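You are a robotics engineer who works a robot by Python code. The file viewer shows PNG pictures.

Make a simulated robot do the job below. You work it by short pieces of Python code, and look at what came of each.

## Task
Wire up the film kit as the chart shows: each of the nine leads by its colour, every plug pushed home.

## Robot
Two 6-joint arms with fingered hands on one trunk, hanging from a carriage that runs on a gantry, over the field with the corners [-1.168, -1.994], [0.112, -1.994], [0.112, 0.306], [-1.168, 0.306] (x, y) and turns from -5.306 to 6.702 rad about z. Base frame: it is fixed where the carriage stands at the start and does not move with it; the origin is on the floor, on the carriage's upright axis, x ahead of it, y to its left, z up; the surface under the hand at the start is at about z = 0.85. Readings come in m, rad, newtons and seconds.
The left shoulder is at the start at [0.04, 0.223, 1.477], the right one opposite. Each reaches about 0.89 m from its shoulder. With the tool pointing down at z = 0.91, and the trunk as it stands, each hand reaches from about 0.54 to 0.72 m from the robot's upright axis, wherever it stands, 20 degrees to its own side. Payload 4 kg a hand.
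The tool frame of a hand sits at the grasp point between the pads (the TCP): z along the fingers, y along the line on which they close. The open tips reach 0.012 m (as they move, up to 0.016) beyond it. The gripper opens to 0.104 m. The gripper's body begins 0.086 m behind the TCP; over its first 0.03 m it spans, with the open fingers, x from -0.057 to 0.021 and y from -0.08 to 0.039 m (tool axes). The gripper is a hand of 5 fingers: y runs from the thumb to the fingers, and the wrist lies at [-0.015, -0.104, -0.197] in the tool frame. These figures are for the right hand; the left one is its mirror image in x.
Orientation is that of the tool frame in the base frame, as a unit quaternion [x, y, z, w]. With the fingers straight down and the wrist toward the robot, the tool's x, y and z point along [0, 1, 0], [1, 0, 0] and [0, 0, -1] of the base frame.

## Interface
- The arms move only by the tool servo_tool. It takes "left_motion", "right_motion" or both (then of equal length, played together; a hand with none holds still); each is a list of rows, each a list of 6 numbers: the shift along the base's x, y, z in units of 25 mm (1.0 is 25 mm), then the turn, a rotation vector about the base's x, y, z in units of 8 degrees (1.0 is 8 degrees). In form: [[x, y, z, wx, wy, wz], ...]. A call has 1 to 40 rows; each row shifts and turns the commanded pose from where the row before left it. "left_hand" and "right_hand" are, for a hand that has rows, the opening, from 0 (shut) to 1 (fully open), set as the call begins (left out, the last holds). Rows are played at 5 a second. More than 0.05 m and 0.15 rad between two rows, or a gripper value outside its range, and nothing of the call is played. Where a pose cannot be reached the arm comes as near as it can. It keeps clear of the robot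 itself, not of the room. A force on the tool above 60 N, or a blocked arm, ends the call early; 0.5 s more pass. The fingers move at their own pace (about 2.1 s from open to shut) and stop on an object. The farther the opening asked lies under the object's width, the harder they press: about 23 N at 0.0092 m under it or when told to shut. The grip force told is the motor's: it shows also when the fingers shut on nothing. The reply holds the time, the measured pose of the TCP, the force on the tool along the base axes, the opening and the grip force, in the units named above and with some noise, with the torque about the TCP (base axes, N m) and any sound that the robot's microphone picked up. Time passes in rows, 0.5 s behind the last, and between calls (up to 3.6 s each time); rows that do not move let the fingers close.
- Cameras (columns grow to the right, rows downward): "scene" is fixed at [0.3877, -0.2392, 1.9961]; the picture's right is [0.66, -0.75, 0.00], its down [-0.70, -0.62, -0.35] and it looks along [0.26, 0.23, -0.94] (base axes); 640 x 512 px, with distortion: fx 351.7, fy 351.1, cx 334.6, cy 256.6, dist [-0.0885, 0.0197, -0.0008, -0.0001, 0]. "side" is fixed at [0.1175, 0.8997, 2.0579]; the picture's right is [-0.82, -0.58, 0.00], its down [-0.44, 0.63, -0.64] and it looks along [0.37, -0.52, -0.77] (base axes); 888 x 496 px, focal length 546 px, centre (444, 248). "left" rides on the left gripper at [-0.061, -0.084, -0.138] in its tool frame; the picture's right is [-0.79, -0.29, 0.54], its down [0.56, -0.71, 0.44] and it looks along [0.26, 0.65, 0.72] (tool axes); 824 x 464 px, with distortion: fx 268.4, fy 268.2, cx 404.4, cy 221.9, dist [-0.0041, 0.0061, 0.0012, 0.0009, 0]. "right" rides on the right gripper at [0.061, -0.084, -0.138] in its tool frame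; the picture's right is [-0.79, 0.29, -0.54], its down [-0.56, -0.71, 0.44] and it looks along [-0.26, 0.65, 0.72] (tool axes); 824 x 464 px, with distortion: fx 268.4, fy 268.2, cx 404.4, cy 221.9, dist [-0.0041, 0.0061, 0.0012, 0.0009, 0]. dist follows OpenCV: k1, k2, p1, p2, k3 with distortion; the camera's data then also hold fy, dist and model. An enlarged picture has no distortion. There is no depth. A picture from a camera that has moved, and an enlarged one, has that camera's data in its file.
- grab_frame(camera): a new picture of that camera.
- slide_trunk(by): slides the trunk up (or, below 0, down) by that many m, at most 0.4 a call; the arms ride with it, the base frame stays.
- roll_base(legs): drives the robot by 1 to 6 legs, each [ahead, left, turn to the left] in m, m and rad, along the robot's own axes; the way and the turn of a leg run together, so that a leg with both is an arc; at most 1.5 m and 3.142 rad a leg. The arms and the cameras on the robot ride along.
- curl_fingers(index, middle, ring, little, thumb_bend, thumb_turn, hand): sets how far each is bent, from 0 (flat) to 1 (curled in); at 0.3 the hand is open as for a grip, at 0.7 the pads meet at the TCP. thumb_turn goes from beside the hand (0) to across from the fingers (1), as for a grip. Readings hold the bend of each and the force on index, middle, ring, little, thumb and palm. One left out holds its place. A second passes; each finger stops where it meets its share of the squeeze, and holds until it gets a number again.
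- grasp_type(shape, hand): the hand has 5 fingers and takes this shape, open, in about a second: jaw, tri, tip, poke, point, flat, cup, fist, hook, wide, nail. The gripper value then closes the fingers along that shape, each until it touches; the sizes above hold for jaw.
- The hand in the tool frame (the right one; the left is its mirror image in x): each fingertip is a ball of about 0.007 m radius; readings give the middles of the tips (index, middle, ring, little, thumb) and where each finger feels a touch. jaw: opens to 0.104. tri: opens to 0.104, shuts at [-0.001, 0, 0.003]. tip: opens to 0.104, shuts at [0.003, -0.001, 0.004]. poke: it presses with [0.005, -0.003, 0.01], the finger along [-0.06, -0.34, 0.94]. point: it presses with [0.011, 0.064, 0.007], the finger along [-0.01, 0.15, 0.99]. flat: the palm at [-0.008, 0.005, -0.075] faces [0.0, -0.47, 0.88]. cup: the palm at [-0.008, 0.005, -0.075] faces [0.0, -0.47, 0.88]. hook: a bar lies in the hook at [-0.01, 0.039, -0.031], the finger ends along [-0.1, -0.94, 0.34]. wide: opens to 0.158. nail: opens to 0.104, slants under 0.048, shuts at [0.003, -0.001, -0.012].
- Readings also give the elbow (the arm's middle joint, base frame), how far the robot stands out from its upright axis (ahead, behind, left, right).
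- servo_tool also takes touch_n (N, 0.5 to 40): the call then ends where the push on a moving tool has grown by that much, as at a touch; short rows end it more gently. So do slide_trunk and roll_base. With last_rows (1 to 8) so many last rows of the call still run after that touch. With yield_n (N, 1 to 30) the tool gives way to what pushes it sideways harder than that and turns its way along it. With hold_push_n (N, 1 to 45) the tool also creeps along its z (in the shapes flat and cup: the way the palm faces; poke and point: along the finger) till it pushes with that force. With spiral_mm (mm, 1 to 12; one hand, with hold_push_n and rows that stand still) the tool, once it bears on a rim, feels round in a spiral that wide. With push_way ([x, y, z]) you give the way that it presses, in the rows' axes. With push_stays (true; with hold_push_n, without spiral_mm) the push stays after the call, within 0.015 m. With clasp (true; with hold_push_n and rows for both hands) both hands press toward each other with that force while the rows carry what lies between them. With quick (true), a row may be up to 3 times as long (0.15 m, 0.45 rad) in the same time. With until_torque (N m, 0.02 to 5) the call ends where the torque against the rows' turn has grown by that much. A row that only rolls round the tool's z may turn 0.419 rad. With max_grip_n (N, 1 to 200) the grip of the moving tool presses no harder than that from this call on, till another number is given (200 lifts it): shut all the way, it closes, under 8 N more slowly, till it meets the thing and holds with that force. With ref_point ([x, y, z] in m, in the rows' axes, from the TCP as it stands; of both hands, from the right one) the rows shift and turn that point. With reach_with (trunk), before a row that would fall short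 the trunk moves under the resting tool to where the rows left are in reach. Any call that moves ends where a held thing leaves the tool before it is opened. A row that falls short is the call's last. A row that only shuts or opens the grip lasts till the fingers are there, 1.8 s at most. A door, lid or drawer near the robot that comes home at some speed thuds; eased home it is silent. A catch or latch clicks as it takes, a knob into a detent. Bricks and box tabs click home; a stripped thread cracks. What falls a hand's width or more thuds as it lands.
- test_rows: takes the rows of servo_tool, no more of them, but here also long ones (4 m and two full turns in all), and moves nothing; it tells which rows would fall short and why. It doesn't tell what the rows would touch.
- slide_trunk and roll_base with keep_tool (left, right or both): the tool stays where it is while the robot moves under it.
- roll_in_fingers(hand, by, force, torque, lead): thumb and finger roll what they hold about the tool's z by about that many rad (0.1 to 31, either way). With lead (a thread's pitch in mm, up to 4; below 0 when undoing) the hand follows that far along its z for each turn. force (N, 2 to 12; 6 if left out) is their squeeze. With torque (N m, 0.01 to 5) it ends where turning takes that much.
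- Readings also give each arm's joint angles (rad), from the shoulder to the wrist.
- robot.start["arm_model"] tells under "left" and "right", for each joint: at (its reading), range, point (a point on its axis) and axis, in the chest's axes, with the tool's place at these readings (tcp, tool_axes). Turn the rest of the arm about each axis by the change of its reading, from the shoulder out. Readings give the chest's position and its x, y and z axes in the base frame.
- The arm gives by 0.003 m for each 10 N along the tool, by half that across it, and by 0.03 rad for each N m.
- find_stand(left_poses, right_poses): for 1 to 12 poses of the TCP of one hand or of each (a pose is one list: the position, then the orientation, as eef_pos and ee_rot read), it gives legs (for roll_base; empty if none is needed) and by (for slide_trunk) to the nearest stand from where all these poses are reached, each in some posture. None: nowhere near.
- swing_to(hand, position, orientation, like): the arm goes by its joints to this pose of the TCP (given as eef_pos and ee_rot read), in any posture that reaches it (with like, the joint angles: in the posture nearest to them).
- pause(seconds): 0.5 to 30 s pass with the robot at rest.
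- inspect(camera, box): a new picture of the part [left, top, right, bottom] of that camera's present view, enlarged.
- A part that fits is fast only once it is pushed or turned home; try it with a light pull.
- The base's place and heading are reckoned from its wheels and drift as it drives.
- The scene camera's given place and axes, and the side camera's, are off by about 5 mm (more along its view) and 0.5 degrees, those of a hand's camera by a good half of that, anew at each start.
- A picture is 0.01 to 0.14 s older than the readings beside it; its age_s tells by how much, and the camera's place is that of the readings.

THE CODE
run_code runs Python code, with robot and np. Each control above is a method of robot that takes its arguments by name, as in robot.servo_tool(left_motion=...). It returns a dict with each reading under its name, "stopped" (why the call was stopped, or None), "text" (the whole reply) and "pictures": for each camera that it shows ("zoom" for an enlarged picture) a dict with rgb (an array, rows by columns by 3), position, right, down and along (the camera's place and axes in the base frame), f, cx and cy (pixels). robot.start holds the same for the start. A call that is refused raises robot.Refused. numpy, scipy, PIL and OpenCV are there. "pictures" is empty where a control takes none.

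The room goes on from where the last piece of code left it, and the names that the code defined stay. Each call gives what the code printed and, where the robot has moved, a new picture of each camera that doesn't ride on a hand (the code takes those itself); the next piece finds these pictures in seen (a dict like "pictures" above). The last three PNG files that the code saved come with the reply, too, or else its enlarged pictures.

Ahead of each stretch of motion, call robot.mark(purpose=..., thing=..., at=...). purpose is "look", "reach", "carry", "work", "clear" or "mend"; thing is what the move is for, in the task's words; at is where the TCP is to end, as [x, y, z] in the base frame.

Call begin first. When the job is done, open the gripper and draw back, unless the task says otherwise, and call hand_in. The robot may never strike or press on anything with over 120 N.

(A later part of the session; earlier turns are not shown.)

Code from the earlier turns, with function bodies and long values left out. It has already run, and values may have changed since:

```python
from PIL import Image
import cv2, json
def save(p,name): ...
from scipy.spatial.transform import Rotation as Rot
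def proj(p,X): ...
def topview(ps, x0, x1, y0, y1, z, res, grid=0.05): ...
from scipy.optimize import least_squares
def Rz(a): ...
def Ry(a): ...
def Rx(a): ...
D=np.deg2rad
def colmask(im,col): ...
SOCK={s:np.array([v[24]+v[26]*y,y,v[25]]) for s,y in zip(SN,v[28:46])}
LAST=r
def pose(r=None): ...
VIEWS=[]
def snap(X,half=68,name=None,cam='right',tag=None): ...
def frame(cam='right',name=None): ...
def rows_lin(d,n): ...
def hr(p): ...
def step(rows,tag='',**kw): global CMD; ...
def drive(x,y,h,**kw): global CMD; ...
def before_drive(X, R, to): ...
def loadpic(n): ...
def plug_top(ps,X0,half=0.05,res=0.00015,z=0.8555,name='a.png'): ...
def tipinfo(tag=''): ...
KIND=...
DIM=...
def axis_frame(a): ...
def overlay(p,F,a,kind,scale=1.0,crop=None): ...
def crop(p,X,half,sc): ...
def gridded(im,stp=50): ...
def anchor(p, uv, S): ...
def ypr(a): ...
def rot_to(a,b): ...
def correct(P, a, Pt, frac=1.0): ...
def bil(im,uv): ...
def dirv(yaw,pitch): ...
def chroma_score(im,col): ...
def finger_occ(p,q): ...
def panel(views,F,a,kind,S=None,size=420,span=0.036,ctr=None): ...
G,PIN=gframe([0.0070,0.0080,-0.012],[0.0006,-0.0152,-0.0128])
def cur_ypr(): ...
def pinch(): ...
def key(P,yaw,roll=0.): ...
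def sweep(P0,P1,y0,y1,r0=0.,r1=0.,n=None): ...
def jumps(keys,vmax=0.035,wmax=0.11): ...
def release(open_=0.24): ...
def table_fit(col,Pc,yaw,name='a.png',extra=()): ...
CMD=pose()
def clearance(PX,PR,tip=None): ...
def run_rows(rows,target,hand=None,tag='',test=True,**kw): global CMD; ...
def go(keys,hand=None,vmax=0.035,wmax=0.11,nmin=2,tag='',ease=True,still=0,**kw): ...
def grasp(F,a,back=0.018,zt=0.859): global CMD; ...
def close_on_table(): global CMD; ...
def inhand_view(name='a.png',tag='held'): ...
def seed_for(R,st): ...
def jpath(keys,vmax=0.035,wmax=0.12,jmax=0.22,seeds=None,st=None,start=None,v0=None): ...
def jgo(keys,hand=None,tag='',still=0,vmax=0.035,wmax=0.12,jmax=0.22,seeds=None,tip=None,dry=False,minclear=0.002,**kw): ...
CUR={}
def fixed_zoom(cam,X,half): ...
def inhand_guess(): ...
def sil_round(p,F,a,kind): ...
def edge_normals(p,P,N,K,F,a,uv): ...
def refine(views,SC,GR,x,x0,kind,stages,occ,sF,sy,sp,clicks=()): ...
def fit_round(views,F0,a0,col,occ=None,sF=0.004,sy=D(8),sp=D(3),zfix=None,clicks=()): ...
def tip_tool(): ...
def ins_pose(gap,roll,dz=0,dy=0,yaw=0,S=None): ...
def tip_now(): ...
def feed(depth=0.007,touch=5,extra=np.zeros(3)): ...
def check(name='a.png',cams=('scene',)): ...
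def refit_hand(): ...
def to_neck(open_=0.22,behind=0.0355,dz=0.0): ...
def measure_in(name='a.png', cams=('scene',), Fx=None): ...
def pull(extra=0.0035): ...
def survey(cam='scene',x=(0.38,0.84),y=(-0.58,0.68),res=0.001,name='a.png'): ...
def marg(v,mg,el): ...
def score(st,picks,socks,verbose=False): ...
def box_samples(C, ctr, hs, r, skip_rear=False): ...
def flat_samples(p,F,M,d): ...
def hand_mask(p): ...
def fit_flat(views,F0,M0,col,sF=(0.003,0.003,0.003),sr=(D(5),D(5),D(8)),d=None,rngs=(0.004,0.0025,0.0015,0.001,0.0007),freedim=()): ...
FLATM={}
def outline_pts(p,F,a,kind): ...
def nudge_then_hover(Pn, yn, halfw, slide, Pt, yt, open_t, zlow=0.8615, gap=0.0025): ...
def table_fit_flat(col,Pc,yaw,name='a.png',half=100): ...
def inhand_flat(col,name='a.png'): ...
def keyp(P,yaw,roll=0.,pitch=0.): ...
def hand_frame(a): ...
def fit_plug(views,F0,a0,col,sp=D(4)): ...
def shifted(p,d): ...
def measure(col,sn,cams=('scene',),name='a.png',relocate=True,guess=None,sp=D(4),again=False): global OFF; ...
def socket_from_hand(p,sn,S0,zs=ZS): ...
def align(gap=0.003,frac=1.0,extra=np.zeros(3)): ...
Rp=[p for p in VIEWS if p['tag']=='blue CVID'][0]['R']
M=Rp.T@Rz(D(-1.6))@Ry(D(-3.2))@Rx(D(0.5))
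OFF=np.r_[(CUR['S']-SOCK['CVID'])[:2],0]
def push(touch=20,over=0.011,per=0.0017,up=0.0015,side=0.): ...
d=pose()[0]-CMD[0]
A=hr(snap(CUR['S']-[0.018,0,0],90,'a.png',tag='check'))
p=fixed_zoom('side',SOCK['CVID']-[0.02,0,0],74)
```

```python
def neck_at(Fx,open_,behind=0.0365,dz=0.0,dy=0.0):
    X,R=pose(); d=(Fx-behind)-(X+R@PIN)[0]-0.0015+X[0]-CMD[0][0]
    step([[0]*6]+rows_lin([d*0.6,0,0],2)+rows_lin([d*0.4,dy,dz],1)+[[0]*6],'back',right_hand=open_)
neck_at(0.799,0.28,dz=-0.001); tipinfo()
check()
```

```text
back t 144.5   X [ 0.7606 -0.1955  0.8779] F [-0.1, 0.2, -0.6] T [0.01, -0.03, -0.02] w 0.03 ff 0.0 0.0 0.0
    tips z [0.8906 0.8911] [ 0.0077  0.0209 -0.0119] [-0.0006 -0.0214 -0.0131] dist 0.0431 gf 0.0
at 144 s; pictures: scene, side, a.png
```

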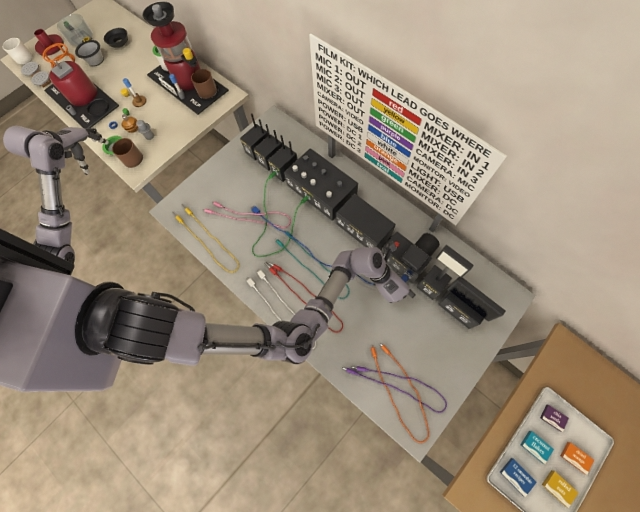

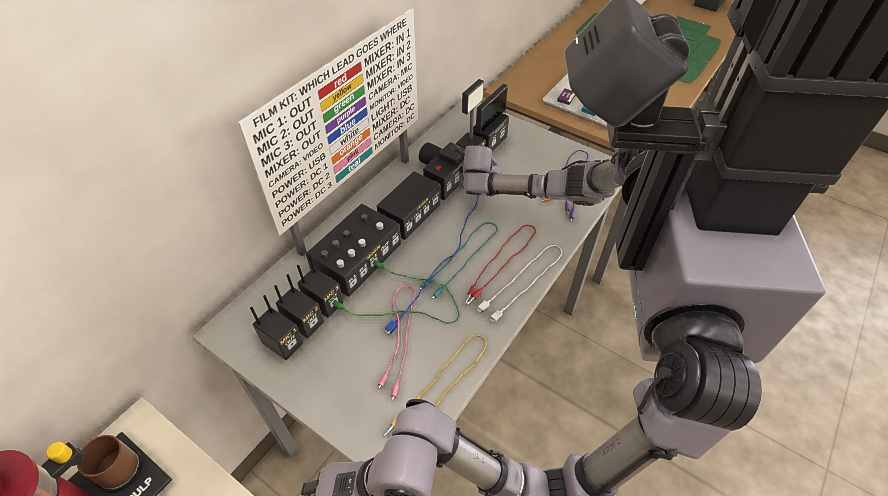

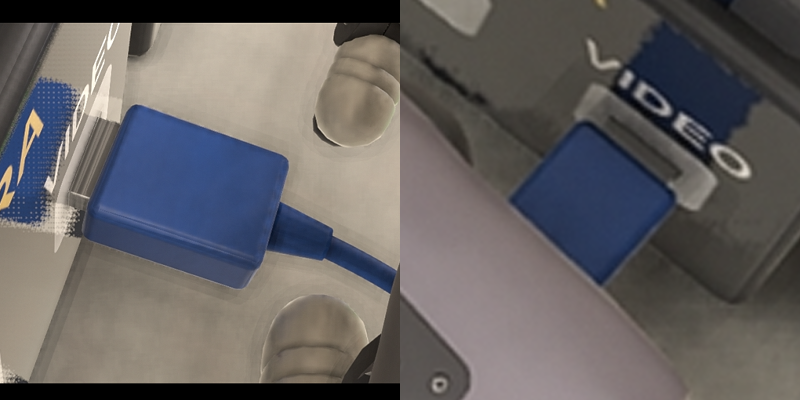

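```python
def neck_push(gap,touch=30,up=0.002,dz=0.,dy=0.,slack=0.004):
    step(rows_lin([0,dy,dz],1)+[[0]*6],'neck',right_hand=0.0,max_grip_n=200); tipinfo(); X0=pose()[0]; CUR['Xn']=X0
    d=gap+slack+0.013; n=int(np.ceil(d/0.0018)); rows=np.array(rows_lin([d,0,0],n)); k0=int(slack/0.0018); rows[k0:k0+5,2]+=up/5/0.025
    r=step(rows,'push',touch_n=touch); print('   moved',np.round((pose()[0]-X0)*1000,1)); return 'snap' in r['text'] or 'click' in r['text']
ok=neck_push(0.0035,dz=-0.0025,dy=0.001); check()
```

```text
neck t 145.3   X [ 0.7597 -0.1921  0.8749] F [0.3, 0.8, -1.1] T [0.01, 0.01, 0.0] w 0.0171 ff 0.0 0.1 0.1
    tips z [0.8881 0.8885] [ 0.0074  0.0118 -0.012 ] [ 0.0017 -0.0179 -0.0129] dist 0.0303 gf 0.0
push t 148.0   X [ 0.7684 -0.1953  0.8698] F [-23.5, -0.4, 1.1] T [0.01, -0.35, -0.17] w 0.0026 ff 33.6 20.8 0.1
    ['heard: snap']
   moved [ 8.7 -3.2 -5.1]
at 148 s; pictures: scene, side, a.png
```

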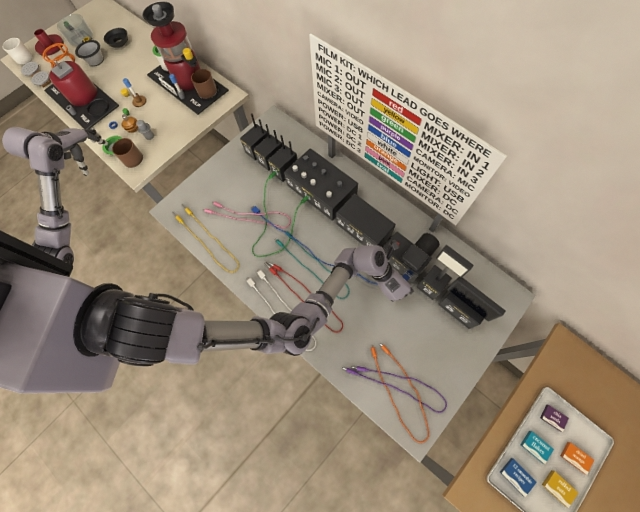

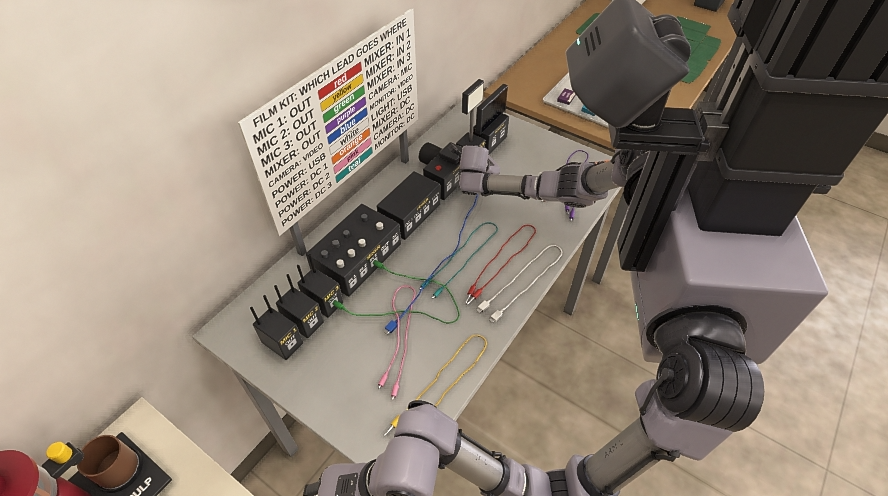

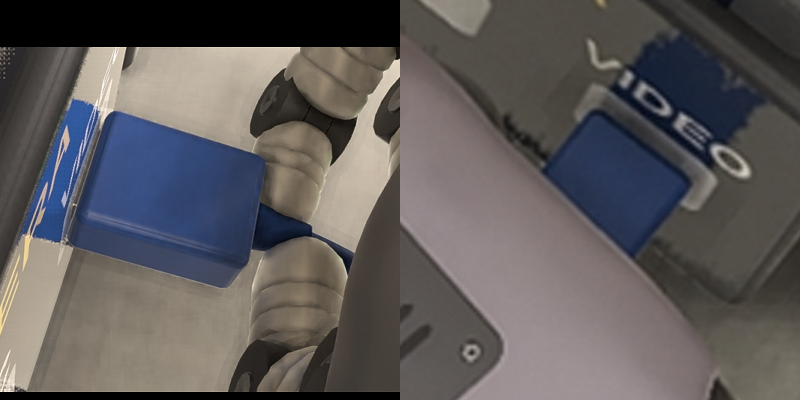

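```python
pull()
def region(c,half=(0.12,0.16),res=0.0004,cams=('scene','side'),name='a.png',z=0.8575):
    ims=[]
    for cam in cams:
        pts=[[c[0]+i*half[0]*0.5,c[1]+j*half[1]*0.5,z] for i in(-1,1) for j in(-1,1)] if max(half)>0.1 else [[c[0],c[1],z]]
        T=[fixed_zoom(cam,X,{'scene':56,'side':76}[cam]) for X in pts]; ims.append(topview(T,c[0]-half[0],c[0]+half[0],c[1]-half[1],c[1]+half[1],z,res,0.02 if res<0.00035 else 0.05))
    Image.fromarray(np.hstack(ims)).save(name); return T
region([0.62,0.37],(0.13,0.2),0.0005,cams=('side',));
```

```text
pull t 148.9   X [ 0.7658 -0.1955  0.8716] F [0.3, -0.3, 1.2] T [0.05, 0.03, -0.06] w 0.0019 ff 19.7 16.1 0.0
    moved [-2.6 -0.2  1.8]
at 149 s; pictures: scene, side, a.png
```

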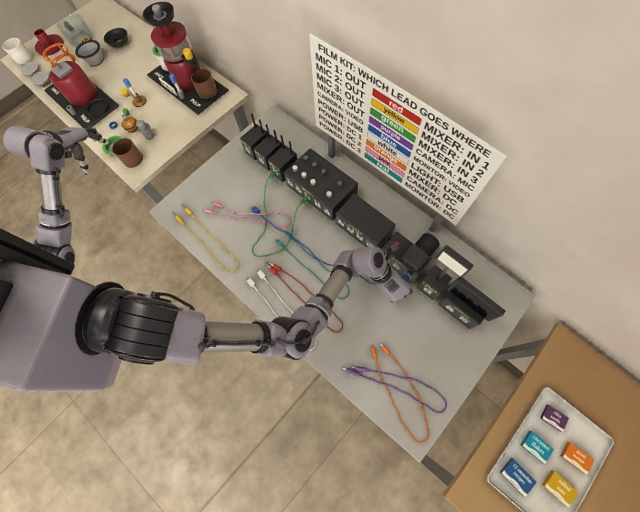

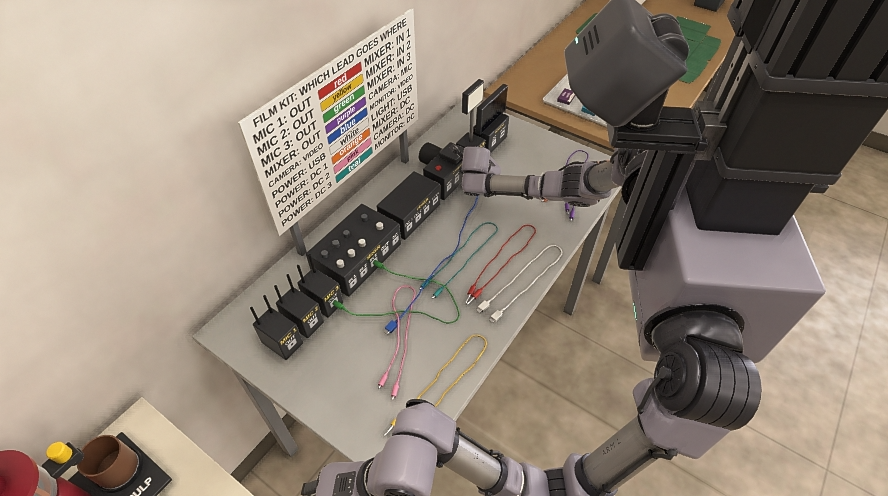

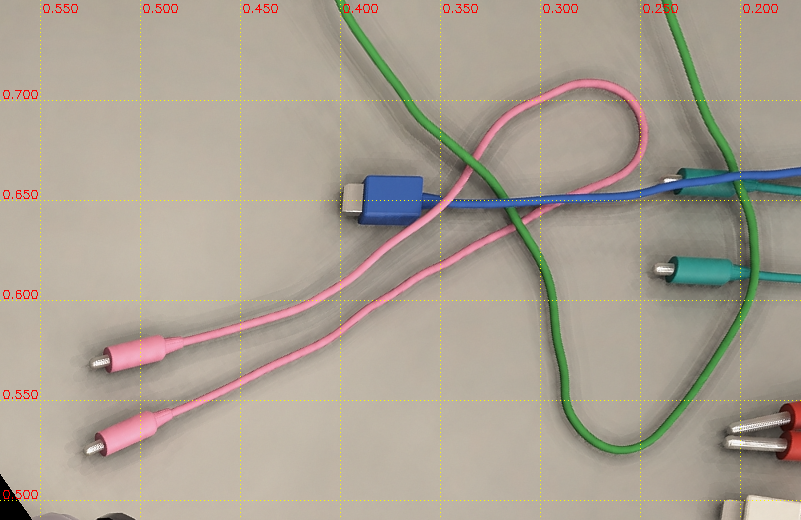

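```python
p=fixed_zoom('side',[0.65,0.31,0.857],74); q=crop(p,[0.65,0.305,0.857],130,3); save(q,'a.png')
p=fixed_zoom('scene',[0.65,0.31,0.857],54); q=crop(p,[0.65,0.305,0.857],130,3); save(q,'b.png')
```

```text
at 149 s; pictures: a.png, b.png
```

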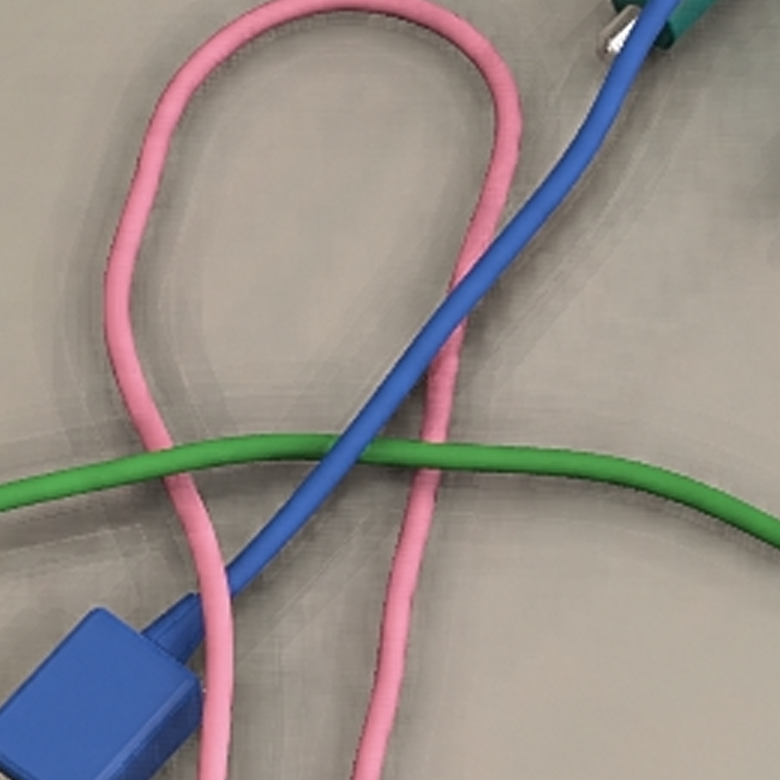

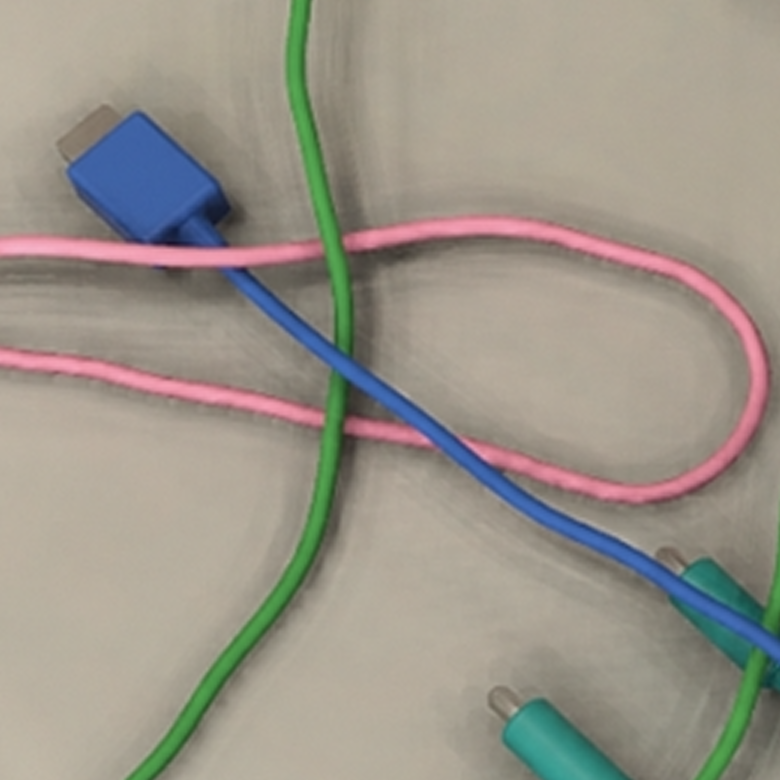

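```python
def est(col,c,yaw,cams=('scene','side'),name=None):
    # plug pose on the table from the fixed cameras (their frame), front-face centre and axis
    kind=KIND[col]; zc=0.8516+DIM[kind]['rb']; a0=dirv(yaw,0); out=[]; ims=[]
    for cam in cams:
        p=fixed_zoom(cam,np.r_[c,zc],{'scene':54,'side':74}[cam])
        if kind in('usb','hdmi'):
            F,M,info,_=fit_flat([p],np.r_[c,zc]+0.014*a0,Rz(yaw),col,sF=(0.005,0.005,0.0001),sr=(D(0.1),D(0.1),D(10))); a=M[:,0]; FLATM.update(M=M)
        else: F,a,info=fit_round([p],np.r_[c,zc]+0.014*a0,a0,col,None,sF=0.005,zfix=0.00005,sp=D(0.1))
        print('  est',col,cam,np.round(F-0.014*a,4)[:2],ypr(a)[0],info); out.append((F-0.014*a,np.arctan2(a[1],a[0])))
        if name: ims.append(panel([p],F,a,kind,size=300,span=0.04,ctr=F-0.01*a))
    if name: Image.fromarray(np.hstack(ims)).save(name)
    y=out[0][1]; return np.mean([o[0] for o in out],0),(y+2*np.pi if y<D(-100) else y)
def depart(thing,open_):
    robot.mark(purpose='clear',thing=thing,at=[float(x) for x in np.round(pose()[0]+[-0.012,0,0.035],3)]); release(open_)
    return key(pinch()+[-0.012,0,0.035],cur_ypr()[0],cur_ypr()[2])
def travel(k0,P,yaw,thing,open_,to=None,zh=0.026,zt=0.955):
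    P=np.r_[P[:2],0.859]+OFF; robot.mark(purpose='reach',thing=thing,at=[float(x) for x in np.round(P,3)])
    if to is not None:
        kb=before_drive(*key(np.r_[P[:2],zt-0.015],yaw),to); mid=(k0[0]*0.75+kb[0]*0.25); mid[2]=zt; mid[0]=min(mid[0],0.73)
        Rm=Rot.from_rotvec(0.2*Rot.from_matrix(kb[1]@k0[1].T).as_rotvec()).as_matrix()@k0[1]
        jgo([k0,(mid,Rm),kb],hand=open_,tag='travel',vmax=0.04,wmax=0.13); drive(*to)
        jgo([key(P+[0,0,zh],yaw)],still=1,tag='hover',vmax=0.025)
    else:
        k2=key(P+[0,0,0.07],yaw); mid=(k0[0]*0.75+k2[0]*0.25); mid[2]=zt; mid[0]=min(mid[0],0.73)
        Rm=Rot.from_rotvec(0.2*Rot.from_matrix(k2[1]@k0[1].T).as_rotvec()).as_matrix()@k0[1]
        jgo([k0,(mid,Rm),k2,key(P+[0,0,zh],yaw)],hand=open_,still=1,tag='hover',vmax=0.04,wmax=0.13)
    tipinfo()
P1,y1=est('pink',[0.572,0.505],D(100)); P2,y2=est('pink',[0.533,0.508],D(114))
k0=depart('blue plug in CAMERA VIDEO',0.26)
travel(k0,P2,y2,'pink lead, near plug, to slide it aside',0.25,to=(0.005,0.297,D(56)))
CUR.clear()
F2,a2=table_fit('pink',P2+OFF,y2,'a.png'); F1,a1=table_fit('pink',P1+OFF,y1,'b.png')
```

```text
est pink scene [0.5735 0.5006] 103.5 [(83, 83)]
  est pink side [0.5734 0.502 ] 103.4 [(76, 80)]
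  est pink scene [0.5338 0.5047] 114.1 [(83, 83)]
  est pink side [0.534  0.5059] 114.2 [(76, 81)]
open t 150.1   X [ 0.765  -0.1961  0.8707] F [0.1, 0.0, -0.1] T [0.03, 0.02, -0.02] w 0.0284 ff 0.0 0.1 0.1
  path {'n': 16, 'margin': 0.45, 'min_q6': 1.16, 'max_q2': 0.78, 'elbow_z': 1.066, 'end': [-0.09, 0.11, 1.86, -0.16, -1.16, 1.01]} clear ((0.026, 0, 2, 0), 0.038)
travel t 153.7   X [0.6658 0.1852 0.9273] F [-0.4, -0.1, 0.3] T [0.02, -0.01, 0.0] w 0.0245 ff 0.1 0.0 0.0
    err mm [ 1.1 -1.7  0.4] deg [ 0.  -0.1 -0.3]
leg [-0.024  0.107] 0.456 max x,y [0.091 0.297]
drive t 155.6   X [0.5368 0.5107 0.9282] F [0.2, -1.1, 0.2] T [0.01, 0.02, 0.05] w 0.0245 ff 0.0 0.0 0.1
   stand [0.0025, 0.297, 0.984]
  path {'n': 5, 'margin': 0.5, 'min_q6': 0.98, 'max_q2': 0.11, 'elbow_z': 1.065, 'end': [-0.1, 0.1, 1.69, -0.18, -0.98, 1.05]} clear ((0.202, 5, 3, 0), 0.034)
hover t 156.9   X [0.5357 0.504  0.8699] F [0.2, 0.1, 0.0] T [-0.04, 0.0, 0.0] w 0.0245 ff 0.1 0.0 0.0
    err mm [-2.2 -0.1 -2. ] deg [-0.   0.1  0.1]
    tips z [0.8826 0.8834] [ 0.007   0.0191 -0.0123] [ 0.0003 -0.0217 -0.0128] dist 0.0413 gf 0.1
fit centre [0.5323 0.5057 0.855 ] yaw 113.8 [(66, 69)]
fit centre [0.5735 0.4989 0.855 ] yaw 103.2 [(33, 35)]
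at 157 s; pictures: scene, side, a.png, b.png
```

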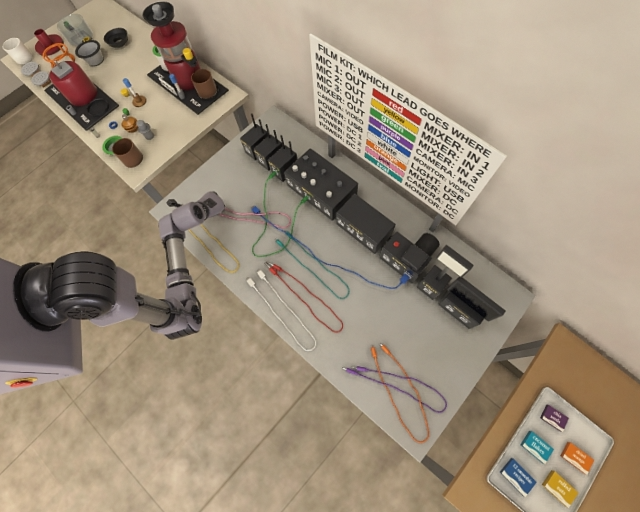

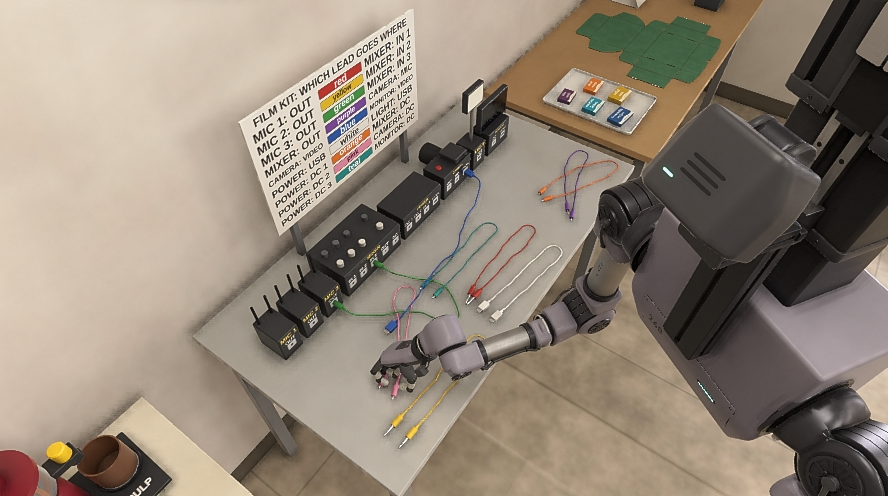

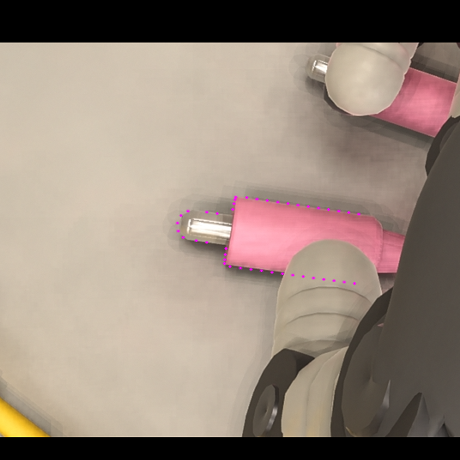

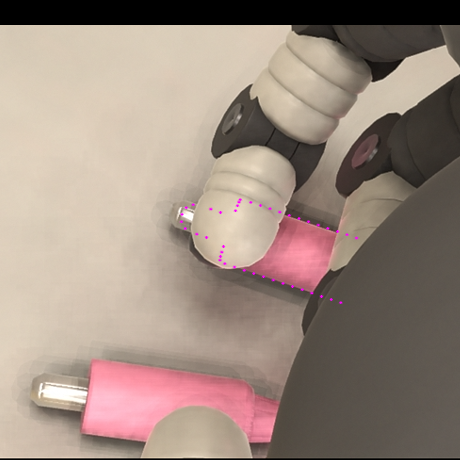

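```python
robot.mark(purpose='reach',thing='pink lead, far plug',at=[0.574,0.496,0.845])
Pc=np.array([0.573,0.5005,0.859]); yaw=D(103.3)
go([key(Pc-0.005*dirv(yaw,0)+[0,0,0.024],yaw)],vmax=0.02,still=1,tag='hover')
F,a=table_fit('pink',Pc,yaw,'a.png')
grasp(F,a,back=0.0195)
step(rows_lin([0,0,0.024],3),'lift',max_grip_n=200); tipinfo()
inhand_view('b.png')
```

```text
hover t 158.1   X [0.5775 0.4971 0.8677] F [-0.4, -0.2, 0.0] T [0.01, 0.0, -0.05] w 0.0245 ff 0.1 0.0 0.1
    err mm [ 0.5  0.9 -2.2] deg [-0.  -0.1 -0.2]
fit centre [0.5733 0.5028 0.855 ] yaw 102.5 [(70, 72)]
touch t 159.9 STOP stopped in row 5 (right hand): the force on the tool changed by as muc X [0.5763 0.4982 0.8496] F [0.3, -0.8, 1.6] T [0.0, 0.05, 0.03] w 0.0245 ff 0.0 1.0 0.1
    tips z [0.8624 0.864 ] [ 0.007   0.0191 -0.0123] [ 0.0013 -0.0214 -0.0135] dist 0.0409 gf 0.1
    pinch vs plug front (along, left) [-19.   1.]
Traceback (most recent call last):
  File "code87", line 6, in <module>
    grasp(F,a,back=0.0195)
    ~~~~~^^^^^^^^^^^^^^^^^
  File "code54", line 10, in grasp
    assert LAST['stopped'] and abs(d[1])<0.005 and pinch()[2]<zt+0.0025,'check the touch'
           ^^^^^^^^^^^^^^^^^^^^^^^^^^^^^^^^^^^^^^^^^^^^^^^^^^^^^^^^^^^^
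AssertionError: check the touch
at 160 s; pictures: scene, side, a.png
```

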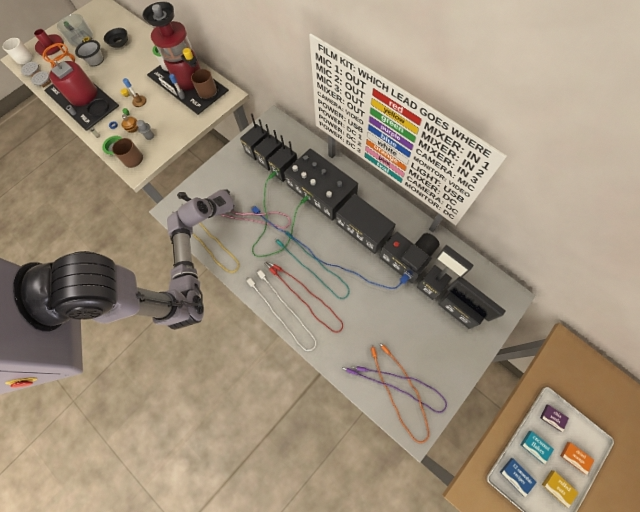

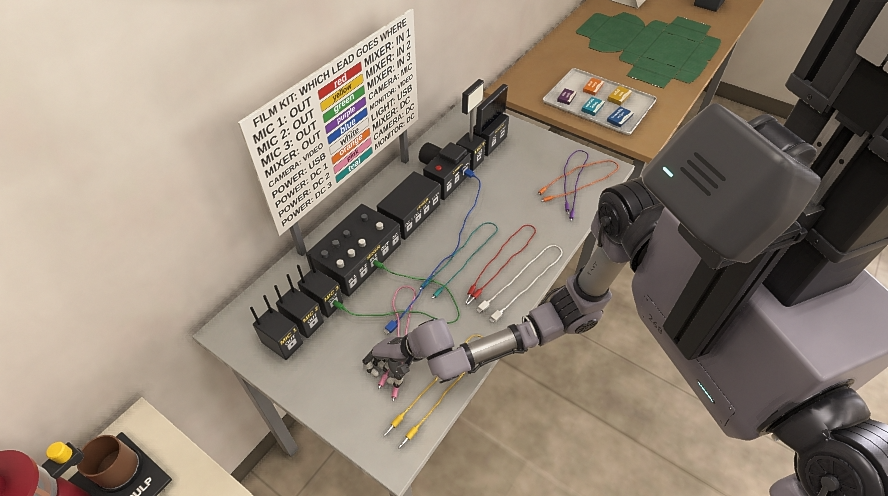

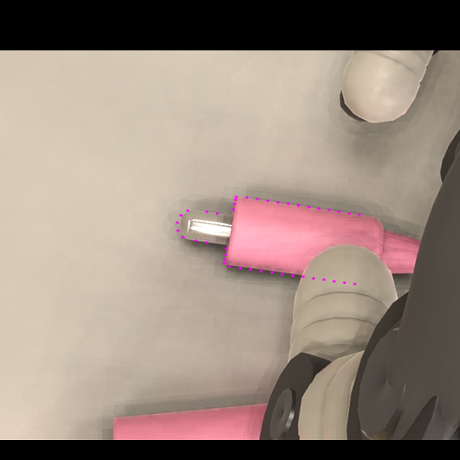

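```python
robot.mark(purpose='mend',thing='pink lead, draw the far plug clear of its twin',at=[0.594,0.502,0.845])
left=np.array([-a[1],a[0],0])
rows=rows_lin([0,0,0.002],1)+rows_lin(-0.020*left+0.002*a,3)+rows_lin(0.003*left+[0,0,-0.002],1)+rows_lin([0,0,-0.013],10)
step(rows,'touch',touch_n=3.0); tipinfo()
F,a=table_fit('pink',pinch()+0.004*left+0.005*a,yaw-D(6),'a.png')
X,R=pose(); print(np.round(axis_frame(a).T@(X+R@PIN-F)*1000,1))
```

```text
touch t 162.9 STOP stopped in row 11 (right hand): the force on the tool changed by as mu X [0.5915 0.5031 0.845 ] F [0.3, 0.7, 0.6] T [0.02, 0.02, -0.03] w 0.0265 ff 0.2 0.9 0.1
    tips z [0.8578 0.8594] [ 0.007   0.0191 -0.0123] [ 0.0013 -0.0214 -0.0135] dist 0.0409 gf 0.2
fit centre [0.5835 0.5066 0.855 ] yaw 97.9 [(62, 67)]
[-18.7  -4.6   3.2]
at 163 s; pictures: scene, side, a.png
```

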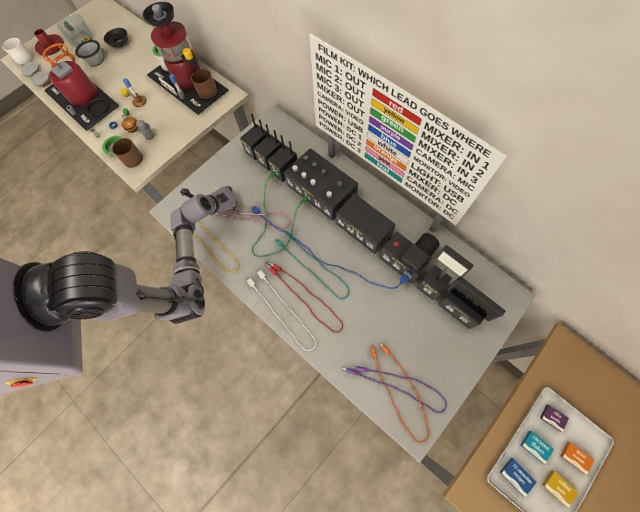

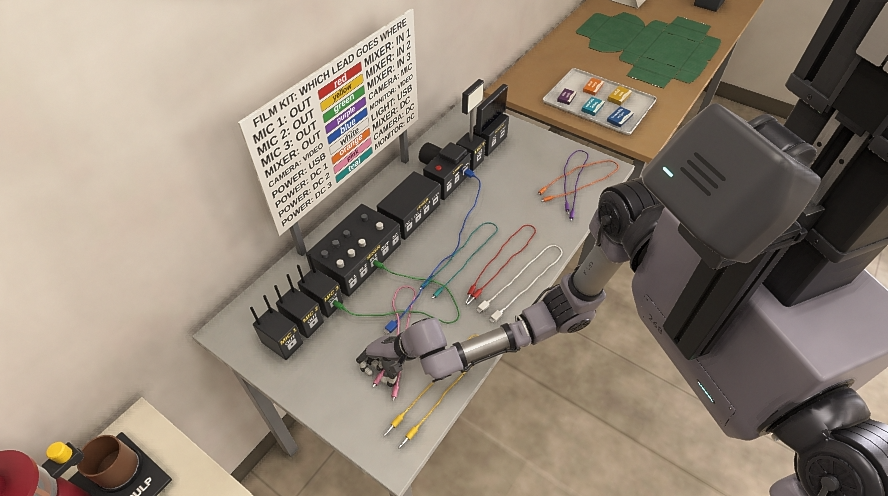

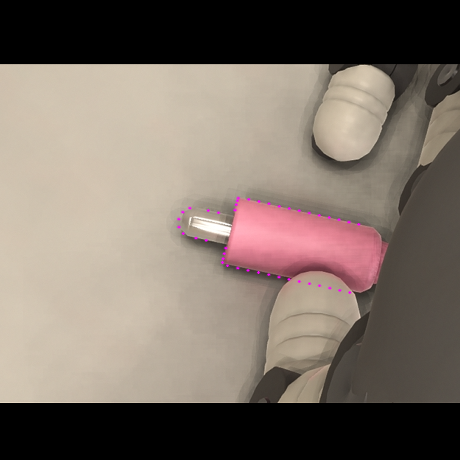

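```python
close_on_table()
robot.mark(purpose='carry',thing='pink lead to CAMERA DC',at=[0.765,-0.144,0.878])
step(rows_lin([0,0,0.024],3),'lift',max_grip_n=200); tipinfo()
inhand_view('a.png')
assert LAST['right_finger forces'][0]>3
P=pinch(); jgo([keyp(P+[0.015,-0.005,0.06],D(95),0,D(5)),keyp([0.68,0.42,1.07],D(50),0,D(20))],vmax=0.028,tag='lift'); tipinfo()
p=fixed_zoom('scene',[0.64,0.36,0.88],70); save(p,'b.png')
```

```text
close t 164.8   X [0.5925 0.5045 0.8443] F [-0.9, -0.6, 4.6] T [-0.08, 0.05, 0.01] w 0.0075 ff 3.9 7.0 0.1
    tips z [0.857  0.8581] [ 0.0061  0.0082 -0.0119] [ 0.0008 -0.015  -0.0134] dist 0.0238 gf 5.4
lift t 165.9   X [0.5919 0.5047 0.8656] F [-0.2, -0.6, 0.3] T [0.01, -0.02, 0.03] w 0.0057 ff 9.3 9.5 0.1
    tips z [0.8782 0.8782] [ 0.0066  0.0067 -0.0115] [ 0.     -0.0133 -0.0125] dist 0.0211 gf 10.0
  path {'n': 12, 'margin': 0.41, 'min_q6': 1.0, 'max_q2': 0.39, 'elbow_z': 1.07, 'end': [0.06, 0.39, 1.89, -0.33, -1.6, 2.17]} clear ((0.133, 4, 3, 0), 0.033)
lift t 168.7   X [0.6838 0.4201 1.0554] F [0.5, -0.6, -0.6] T [0.05, 0.01, 0.01] w 0.0058 ff 9.2 9.1 0.1
    err mm [-1.2 -1.4 -2.2] deg [ 0.3 -0.1 -0.2]
    tips z [1.0673 1.0675] [ 0.0066  0.0067 -0.0115] [-0.0005 -0.013  -0.0138] dist 0.0211 gf 10.2
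at 169 s; pictures: scene, side, a.png, b.png
```

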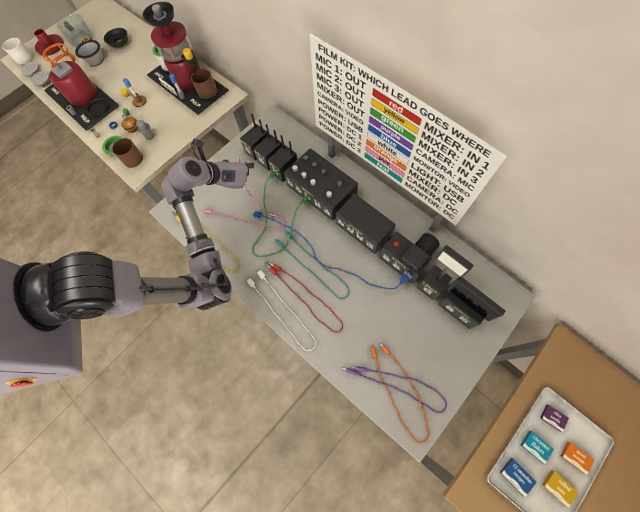

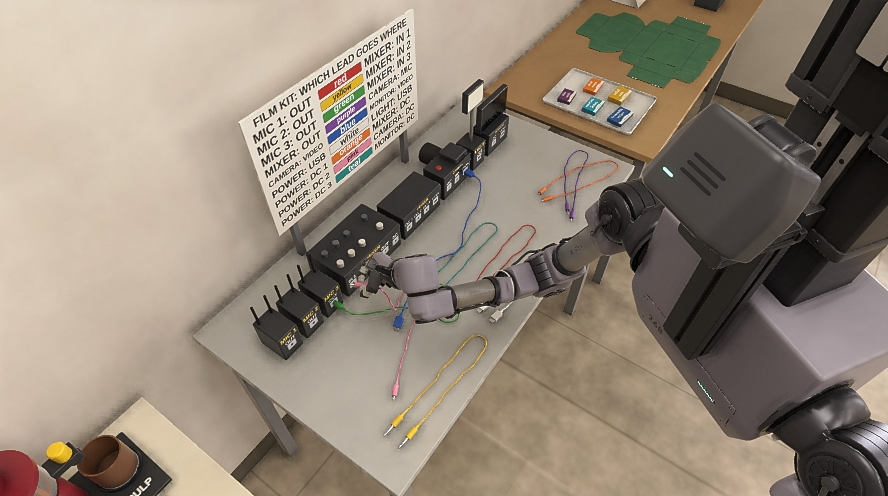

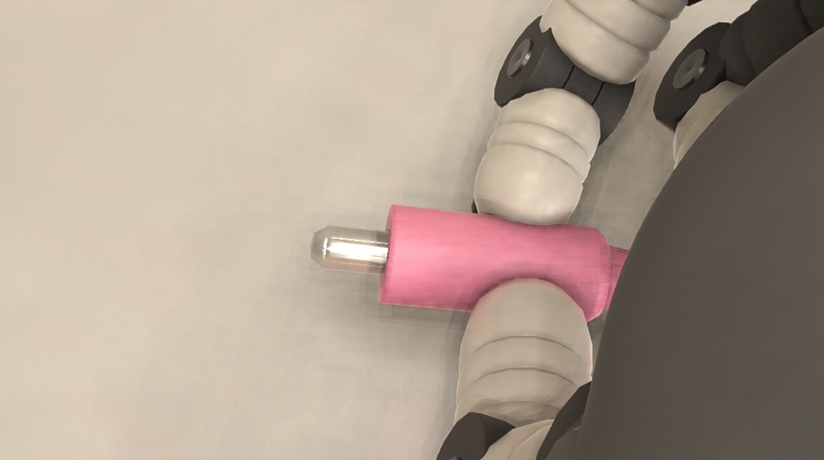

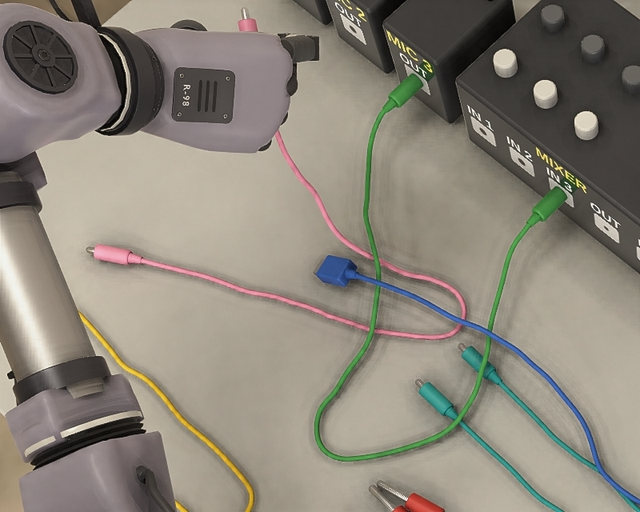

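```python
def inhand_round(col,name=None):
    X,R=pose(); A=hr(inhand_view(None)); Ft,at=inhand_guess()
    F,a,info=fit_round([A],X+R@Ft,R@at,col,finger_occ,sF=0.002,sp=D(2)); CUR.update(F=R.T@(F-X),a=R.T@a,col=col); print('in hand',info,np.round(CUR['F']*1000,1),np.round(CUR['a'],3),'guess',np.round(Ft*1000,1))
    if name: Image.fromarray(panel([A],F,a,KIND[col],span=0.028,ctr=F-0.005*a)).save(name)
drive(0.098,0.265,D(30)); tipinfo()
inhand_round('pink')
CUR['S']=np.r_[(SOCK['CDC']+OFF)[:2],0.887]; CUR['zs']=0.887; RL=D(5)
jgo([ins_pose(0.04,RL,dz=0.08,dy=0.06,yaw=D(5)),ins_pose(0.026,RL,dz=0.003)],vmax=0.026,still=1,tag='standoff',tip=tip_tool()); tipinfo()
F,a,S=measure('pink','CDC')
```

```text
leg [ 0.048 -0.09 ] -0.46 max x,y [0.098 0.297]
drive t 171.1   X [0.7605 0.0662 1.0547] F [0.6, 0.5, -0.2] T [0.01, 0.01, 0.01] w 0.0058 ff 9.0 9.0 0.0
   stand [0.1023, 0.2629, 0.516]
    tips z [1.0666 1.0677] [ 0.0066  0.0067 -0.0115] [ 0.0006 -0.0132 -0.014 ] dist 0.0209 gf 10.2
in hand [(59, 70)] [19.2 -7.2 -3.3] [ 0.925 -0.234  0.3  ] guess [18.8 -8.9 -4.3]
  path {'n': 13, 'margin': 0.29, 'min_q6': 1.43, 'max_q2': 0.74, 'elbow_z': 1.092, 'end': [0.05, 0.66, 1.21, 0.11, -1.43, 2.32]} clear ((0.022, 13, 12, 0), 0.042)
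standoff t 174.3   X [ 0.7446 -0.1457  0.8786] F [-0.6, 0.4, 0.4] T [0.0, 0.0, 0.0] w 0.0052 ff 8.8 9.6 0.1
    err mm [-3.9  2.6 -2. ] deg [-0.3  0.1  0.1]
    tips z [0.8905 0.8938] [ 0.0066  0.0067 -0.0115] [ 0.0006 -0.0132 -0.014 ] dist 0.0209 gf 10.5
   sockets seen [('CDC', [-0.8, 1.7])]
   tip-S [-29.   -1.4   0.7] yaw,pitch [-6.2 -0.3] [(37, 61), (16, 16)] F tool [19.6 -6.  -3.1] a [ 0.947 -0.125  0.296] S [ 0.8021 -0.1449  0.887 ]
at 174 s; pictures: scene, side, a.png
```

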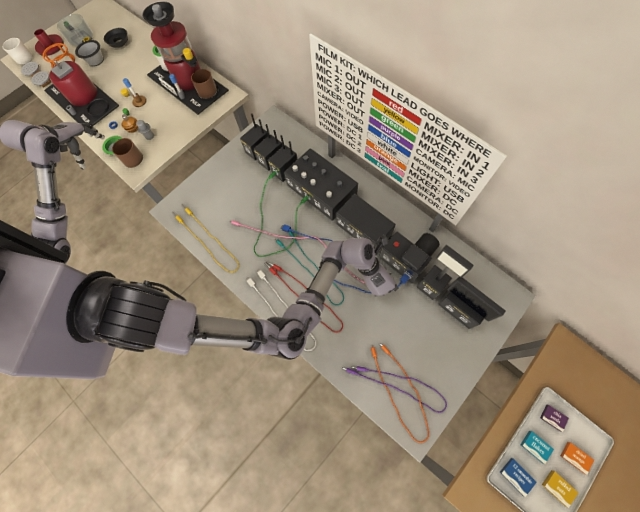

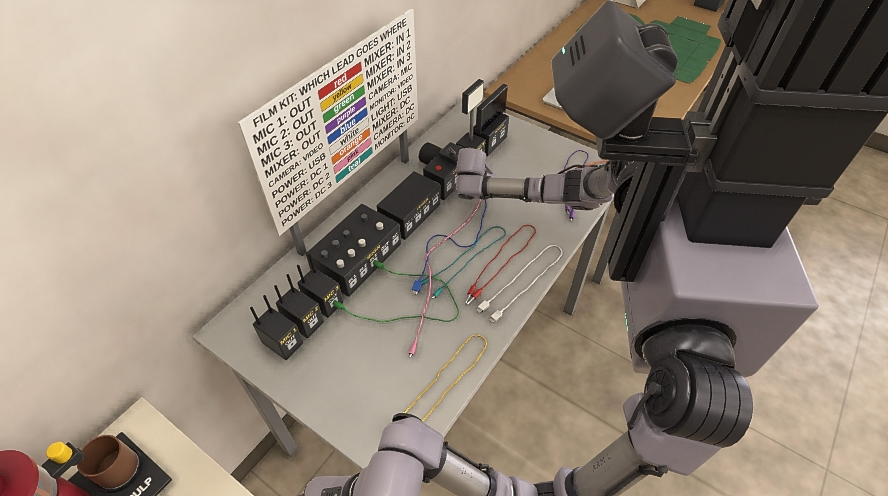

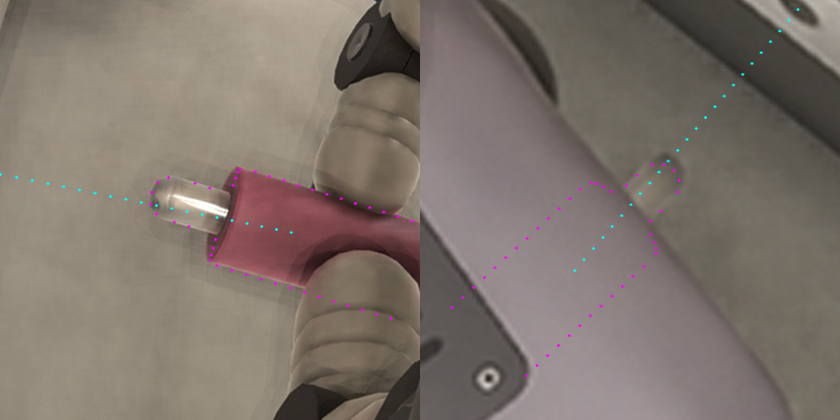

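```python
_colmask0=colmask
def colmask(im,col):
    if col=='pink':
        hsv=cv2.cvtColor(im,cv2.COLOR_RGB2HSV).astype(int); h,s,v=hsv[...,0],hsv[...,1],hsv[...,2]
        return ((h>=163)|(h<=1))&(s>62)&(s<175)&(v>55)
    return _colmask0(im,col)
def sil_round(p,F,a,kind):
    d=DIM[kind]; C=np.array(p['position']); w=F-C; n=np.cross(a,w); n/=np.linalg.norm(n); m=np.cross(n,a); m*=np.sign(m@w)
    s0=np.linspace(-0.025,-0.001,25)[:,None]; s1=np.arange(0.002,d['lp']-0.0028,0.001)[:,None]; P=[];N=[];K=[]
    for sg in(1,-1):
        P+=[F+s0*a+sg*d['rb']*n,F+s1*a+sg*d['rp']*n]; N+=[np.tile(sg*n,(len(s0)+len(s1),1))]; K+=[0]*len(s0)+[1]*len(s1)
    far=1 if a@w<0 else -1
    t=np.linspace(-1.35,1.35,25); t=t[np.abs(np.sin(t))*d['rb']>d['rp']+0.0007][:,None]
    P.append(F+(d['rb']-0.0002)*(np.sin(t)*n+far*np.cos(t)*m)); N.append(np.tile(a,(len(t),1))); K+=[2]*len(t)
    t=np.linspace(-1.2,1.2,21)[:,None]   # the rim's near half, a shading edge
    P.append(F+(d['rb']-0.0002)*(np.sin(t)*n-np.cos(t)*m)); N.append(np.tile(a,(len(t),1))); K+=[4]*len(t)
    rt=d['rp']*1.0; c=F+(d['lp']-rt)*a; wv=(c-C)/np.linalg.norm(c-C); e=a-wv*(a@wv); e/=np.linalg.norm(e); t=np.linspace(-1.1,1.1,9)[:,None]
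    nn=np.cos(t)*e+np.sin(t)*n; P.append(c+rt*nn); N.append(nn); K+=[3]*len(t)
    K=np.array(K); P=np.vstack(P); N=np.vstack(N)
    if not USE_RIM or 'tips' not in p: K[K==4]=5
    return P,N,K
def edge_normals(p,P,N,K,F,a,uv):
    n=proj(p,P+0.0005*N)-uv
    t=proj(p,P+0.0005*np.where(((K==2)|(K>=4))[:,None],np.cross(a,P-F)/0.007,a))-uv; t/=np.linalg.norm(t,axis=1,keepdims=True)+1e-12
    n2=np.c_[-t[:,1],t[:,0]]; n2*=np.where((n2*n).sum(1)<0,-1,1)[:,None]
    n/=np.linalg.norm(n,axis=1,keepdims=True)+1e-12
    return np.where((K==3)[:,None],n,n2)
USE_RIM=True
import inspect as _i
def refine(views,SC,GR,x,x0,kind,stages,occ,sF,sy,sp,clicks=()):
    for rng,usepin in stages:
        C=[]
        for vi,p in enumerate(views):
            a=dirv(x[3],x[4]); P,N,K=sil_round(p,x[:3],a,kind); uv=proj(p,P); ppm=p['f']/np.linalg.norm(x[:3]-p['position']); n=edge_normals(p,P,N,K,x[:3],a,uv)
            s=np.arange(-rng*ppm,rng*ppm+0.01,0.25); Q=uv[:,None]+s[None,:,None]*n[:,None]
            pr=bil(SC[vi],Q); gs=np.gradient(bil(GR[vi],Q),axis=1)*4; g=np.abs(gs); h,w=SC[vi].shape
            for i in range(len(P)):
                if K[i]==5 or not(2<uv[i,0]<w-3 and 2<uv[i,1]<h-3): continue
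                if K[i]==4:
                    if not usepin: continue
                    j=np.argmax(g[i]*np.exp(-0.5*(s/(0.8*rng*ppm))**2)*(np.roll(pr[i],6)>0.6))
                    if g[i,j]>2.0 and 0<j<len(s)-1: C.append((vi,i,uv[i]+s[j]*n[i],n[i],0.7,ppm,0))
                elif K[i] in(1,3):
                    if not usepin: continue
                    j=np.argmax(g[i]*np.exp(-0.5*(s/(0.6*rng*ppm))**2))
                    if g[i,j]>2.0 and 0<j<len(s)-1: C.append((vi,i,uv[i]+s[j]*n[i],n[i],0.7,ppm,0))
                else:
                    js=np.where((pr[i,:-1]>=0.5)&(pr[i,1:]<0.5))[0]
                    if len(js)==0: continue
                    j=js[np.argmin(np.abs(s[js]))]; e=s[j]+0.25*(pr[i,j]-0.5)/(pr[i,j]-pr[i,j+1])
                    if occ is not None and K[i]==0 and occ(p,uv[i]+e*n[i]): continue
                    C.append((vi,i,uv[i]+e*n[i],n[i],1.0,ppm,1))
        if not C: continue
        vi_=np.array([c[0] for c in C]); ii=np.array([c[1] for c in C]); qq=np.array([c[2] for c in C]); nn=np.array([c[3] for c in C]); ww=np.array([c[4]/max(0.5,0.00012*c[5]) for c in C]); bb=np.array([c[6] for c in C])
        def rs(x):
            a=dirv(x[3],x[4]); U=np.array([proj(p,sil_round(p,x[:3],a,kind)[0]) for p in views])
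            return ww*(((U[vi_,ii]-qq)*nn).sum(1)+x[5:][vi_]*bb)
        sc=max(1.0,rng/0.0008)
        def allr(x):
            r=rs(x); a=dirv(x[3],x[4]); ck=[(proj(views[vi],x[:3]+s_*a)-uv_)*8 for vi,uv_,s_ in clicks]
            return np.r_[np.sign(r)*sc*np.sqrt(np.log1p((r/sc)**2)),np.r_[(x[:3]-x0[:3])/sF,(x[3]-x0[3])/sy,(x[4]-x0[4])/sp,x[5:]/0.4]*3,np.ravel(ck)]
        x=least_squares(allr,x,x_scale=np.r_[[0.001]*3,0.02,0.02,np.ones(len(views))],max_nfev=15).x
    r=rs(x); return x,[(int(((vi_==v)&(np.abs(r)<2)).sum()),int((vi_==v).sum())) for v in range(len(views))]
def finger_occ(p,q):
    if 'tips' not in p: return False
    for k,rr in ((0,0.0078),(4,0.0088)):
        c=p['X']+p['R']@p['tips'][k]
        if np.linalg.norm(proj(p,c)-q)<rr*p['f']/np.linalg.norm(c-p['position']): return True
    return False
def outline_pts(p,F,a,kind):
    if kind in('usb','hdmi'):
        M=FLATM['M']; return F+flat_samples(p,F,M,DIM[kind])[0]@M.T
    P,N,K=sil_round(p,F,a,kind); return P[K!=5][::2]
X,R=pose(); Ft,at=inhand_guess(); A=CUR['views'][0]
for pit in (0,6,12):
    a0=Rot.from_rotvec([0,-D(pit),0]).apply(R@at); F,a,info=fit_round([A],X+R@Ft,a0,'pink',finger_occ,sF=0.003,sp=D(12)); print(pit,ypr(a),info,np.round((F+0.01*a-S)*1000,1),np.round(R.T@(F-X)*1000,1))
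F,a,info=fit_round(CUR['views'],F,a,'pink',finger_occ,sF=0.003,sp=D(12)); print(ypr(a),info,np.round((F+0.01*a-S)*1000,1),np.round(R.T@(F-X)*1000,1))
Image.fromarray(panel(CUR['views'],F,a,'dc',S,size=520,span=0.022,ctr=F)).save('a.png')
```

```text
0 [-1.9  7.4] [(80, 83)] [-28.9  -1.4   0.4] [19.5 -5.  -1.6]
6 [-1.9  7.5] [(80, 83)] [-28.9  -1.4   0.3] [19.5 -5.  -1.5]
12 [-1.9  7.6] [(80, 82)] [-28.9  -1.4   0.4] [19.5 -5.  -1.5]
[-1.9  7.4] [(80, 83), (18, 18)] [-28.9  -1.3   0.6] [19.5 -5.2 -1.7]
at 174 s; pictures: a.png
```

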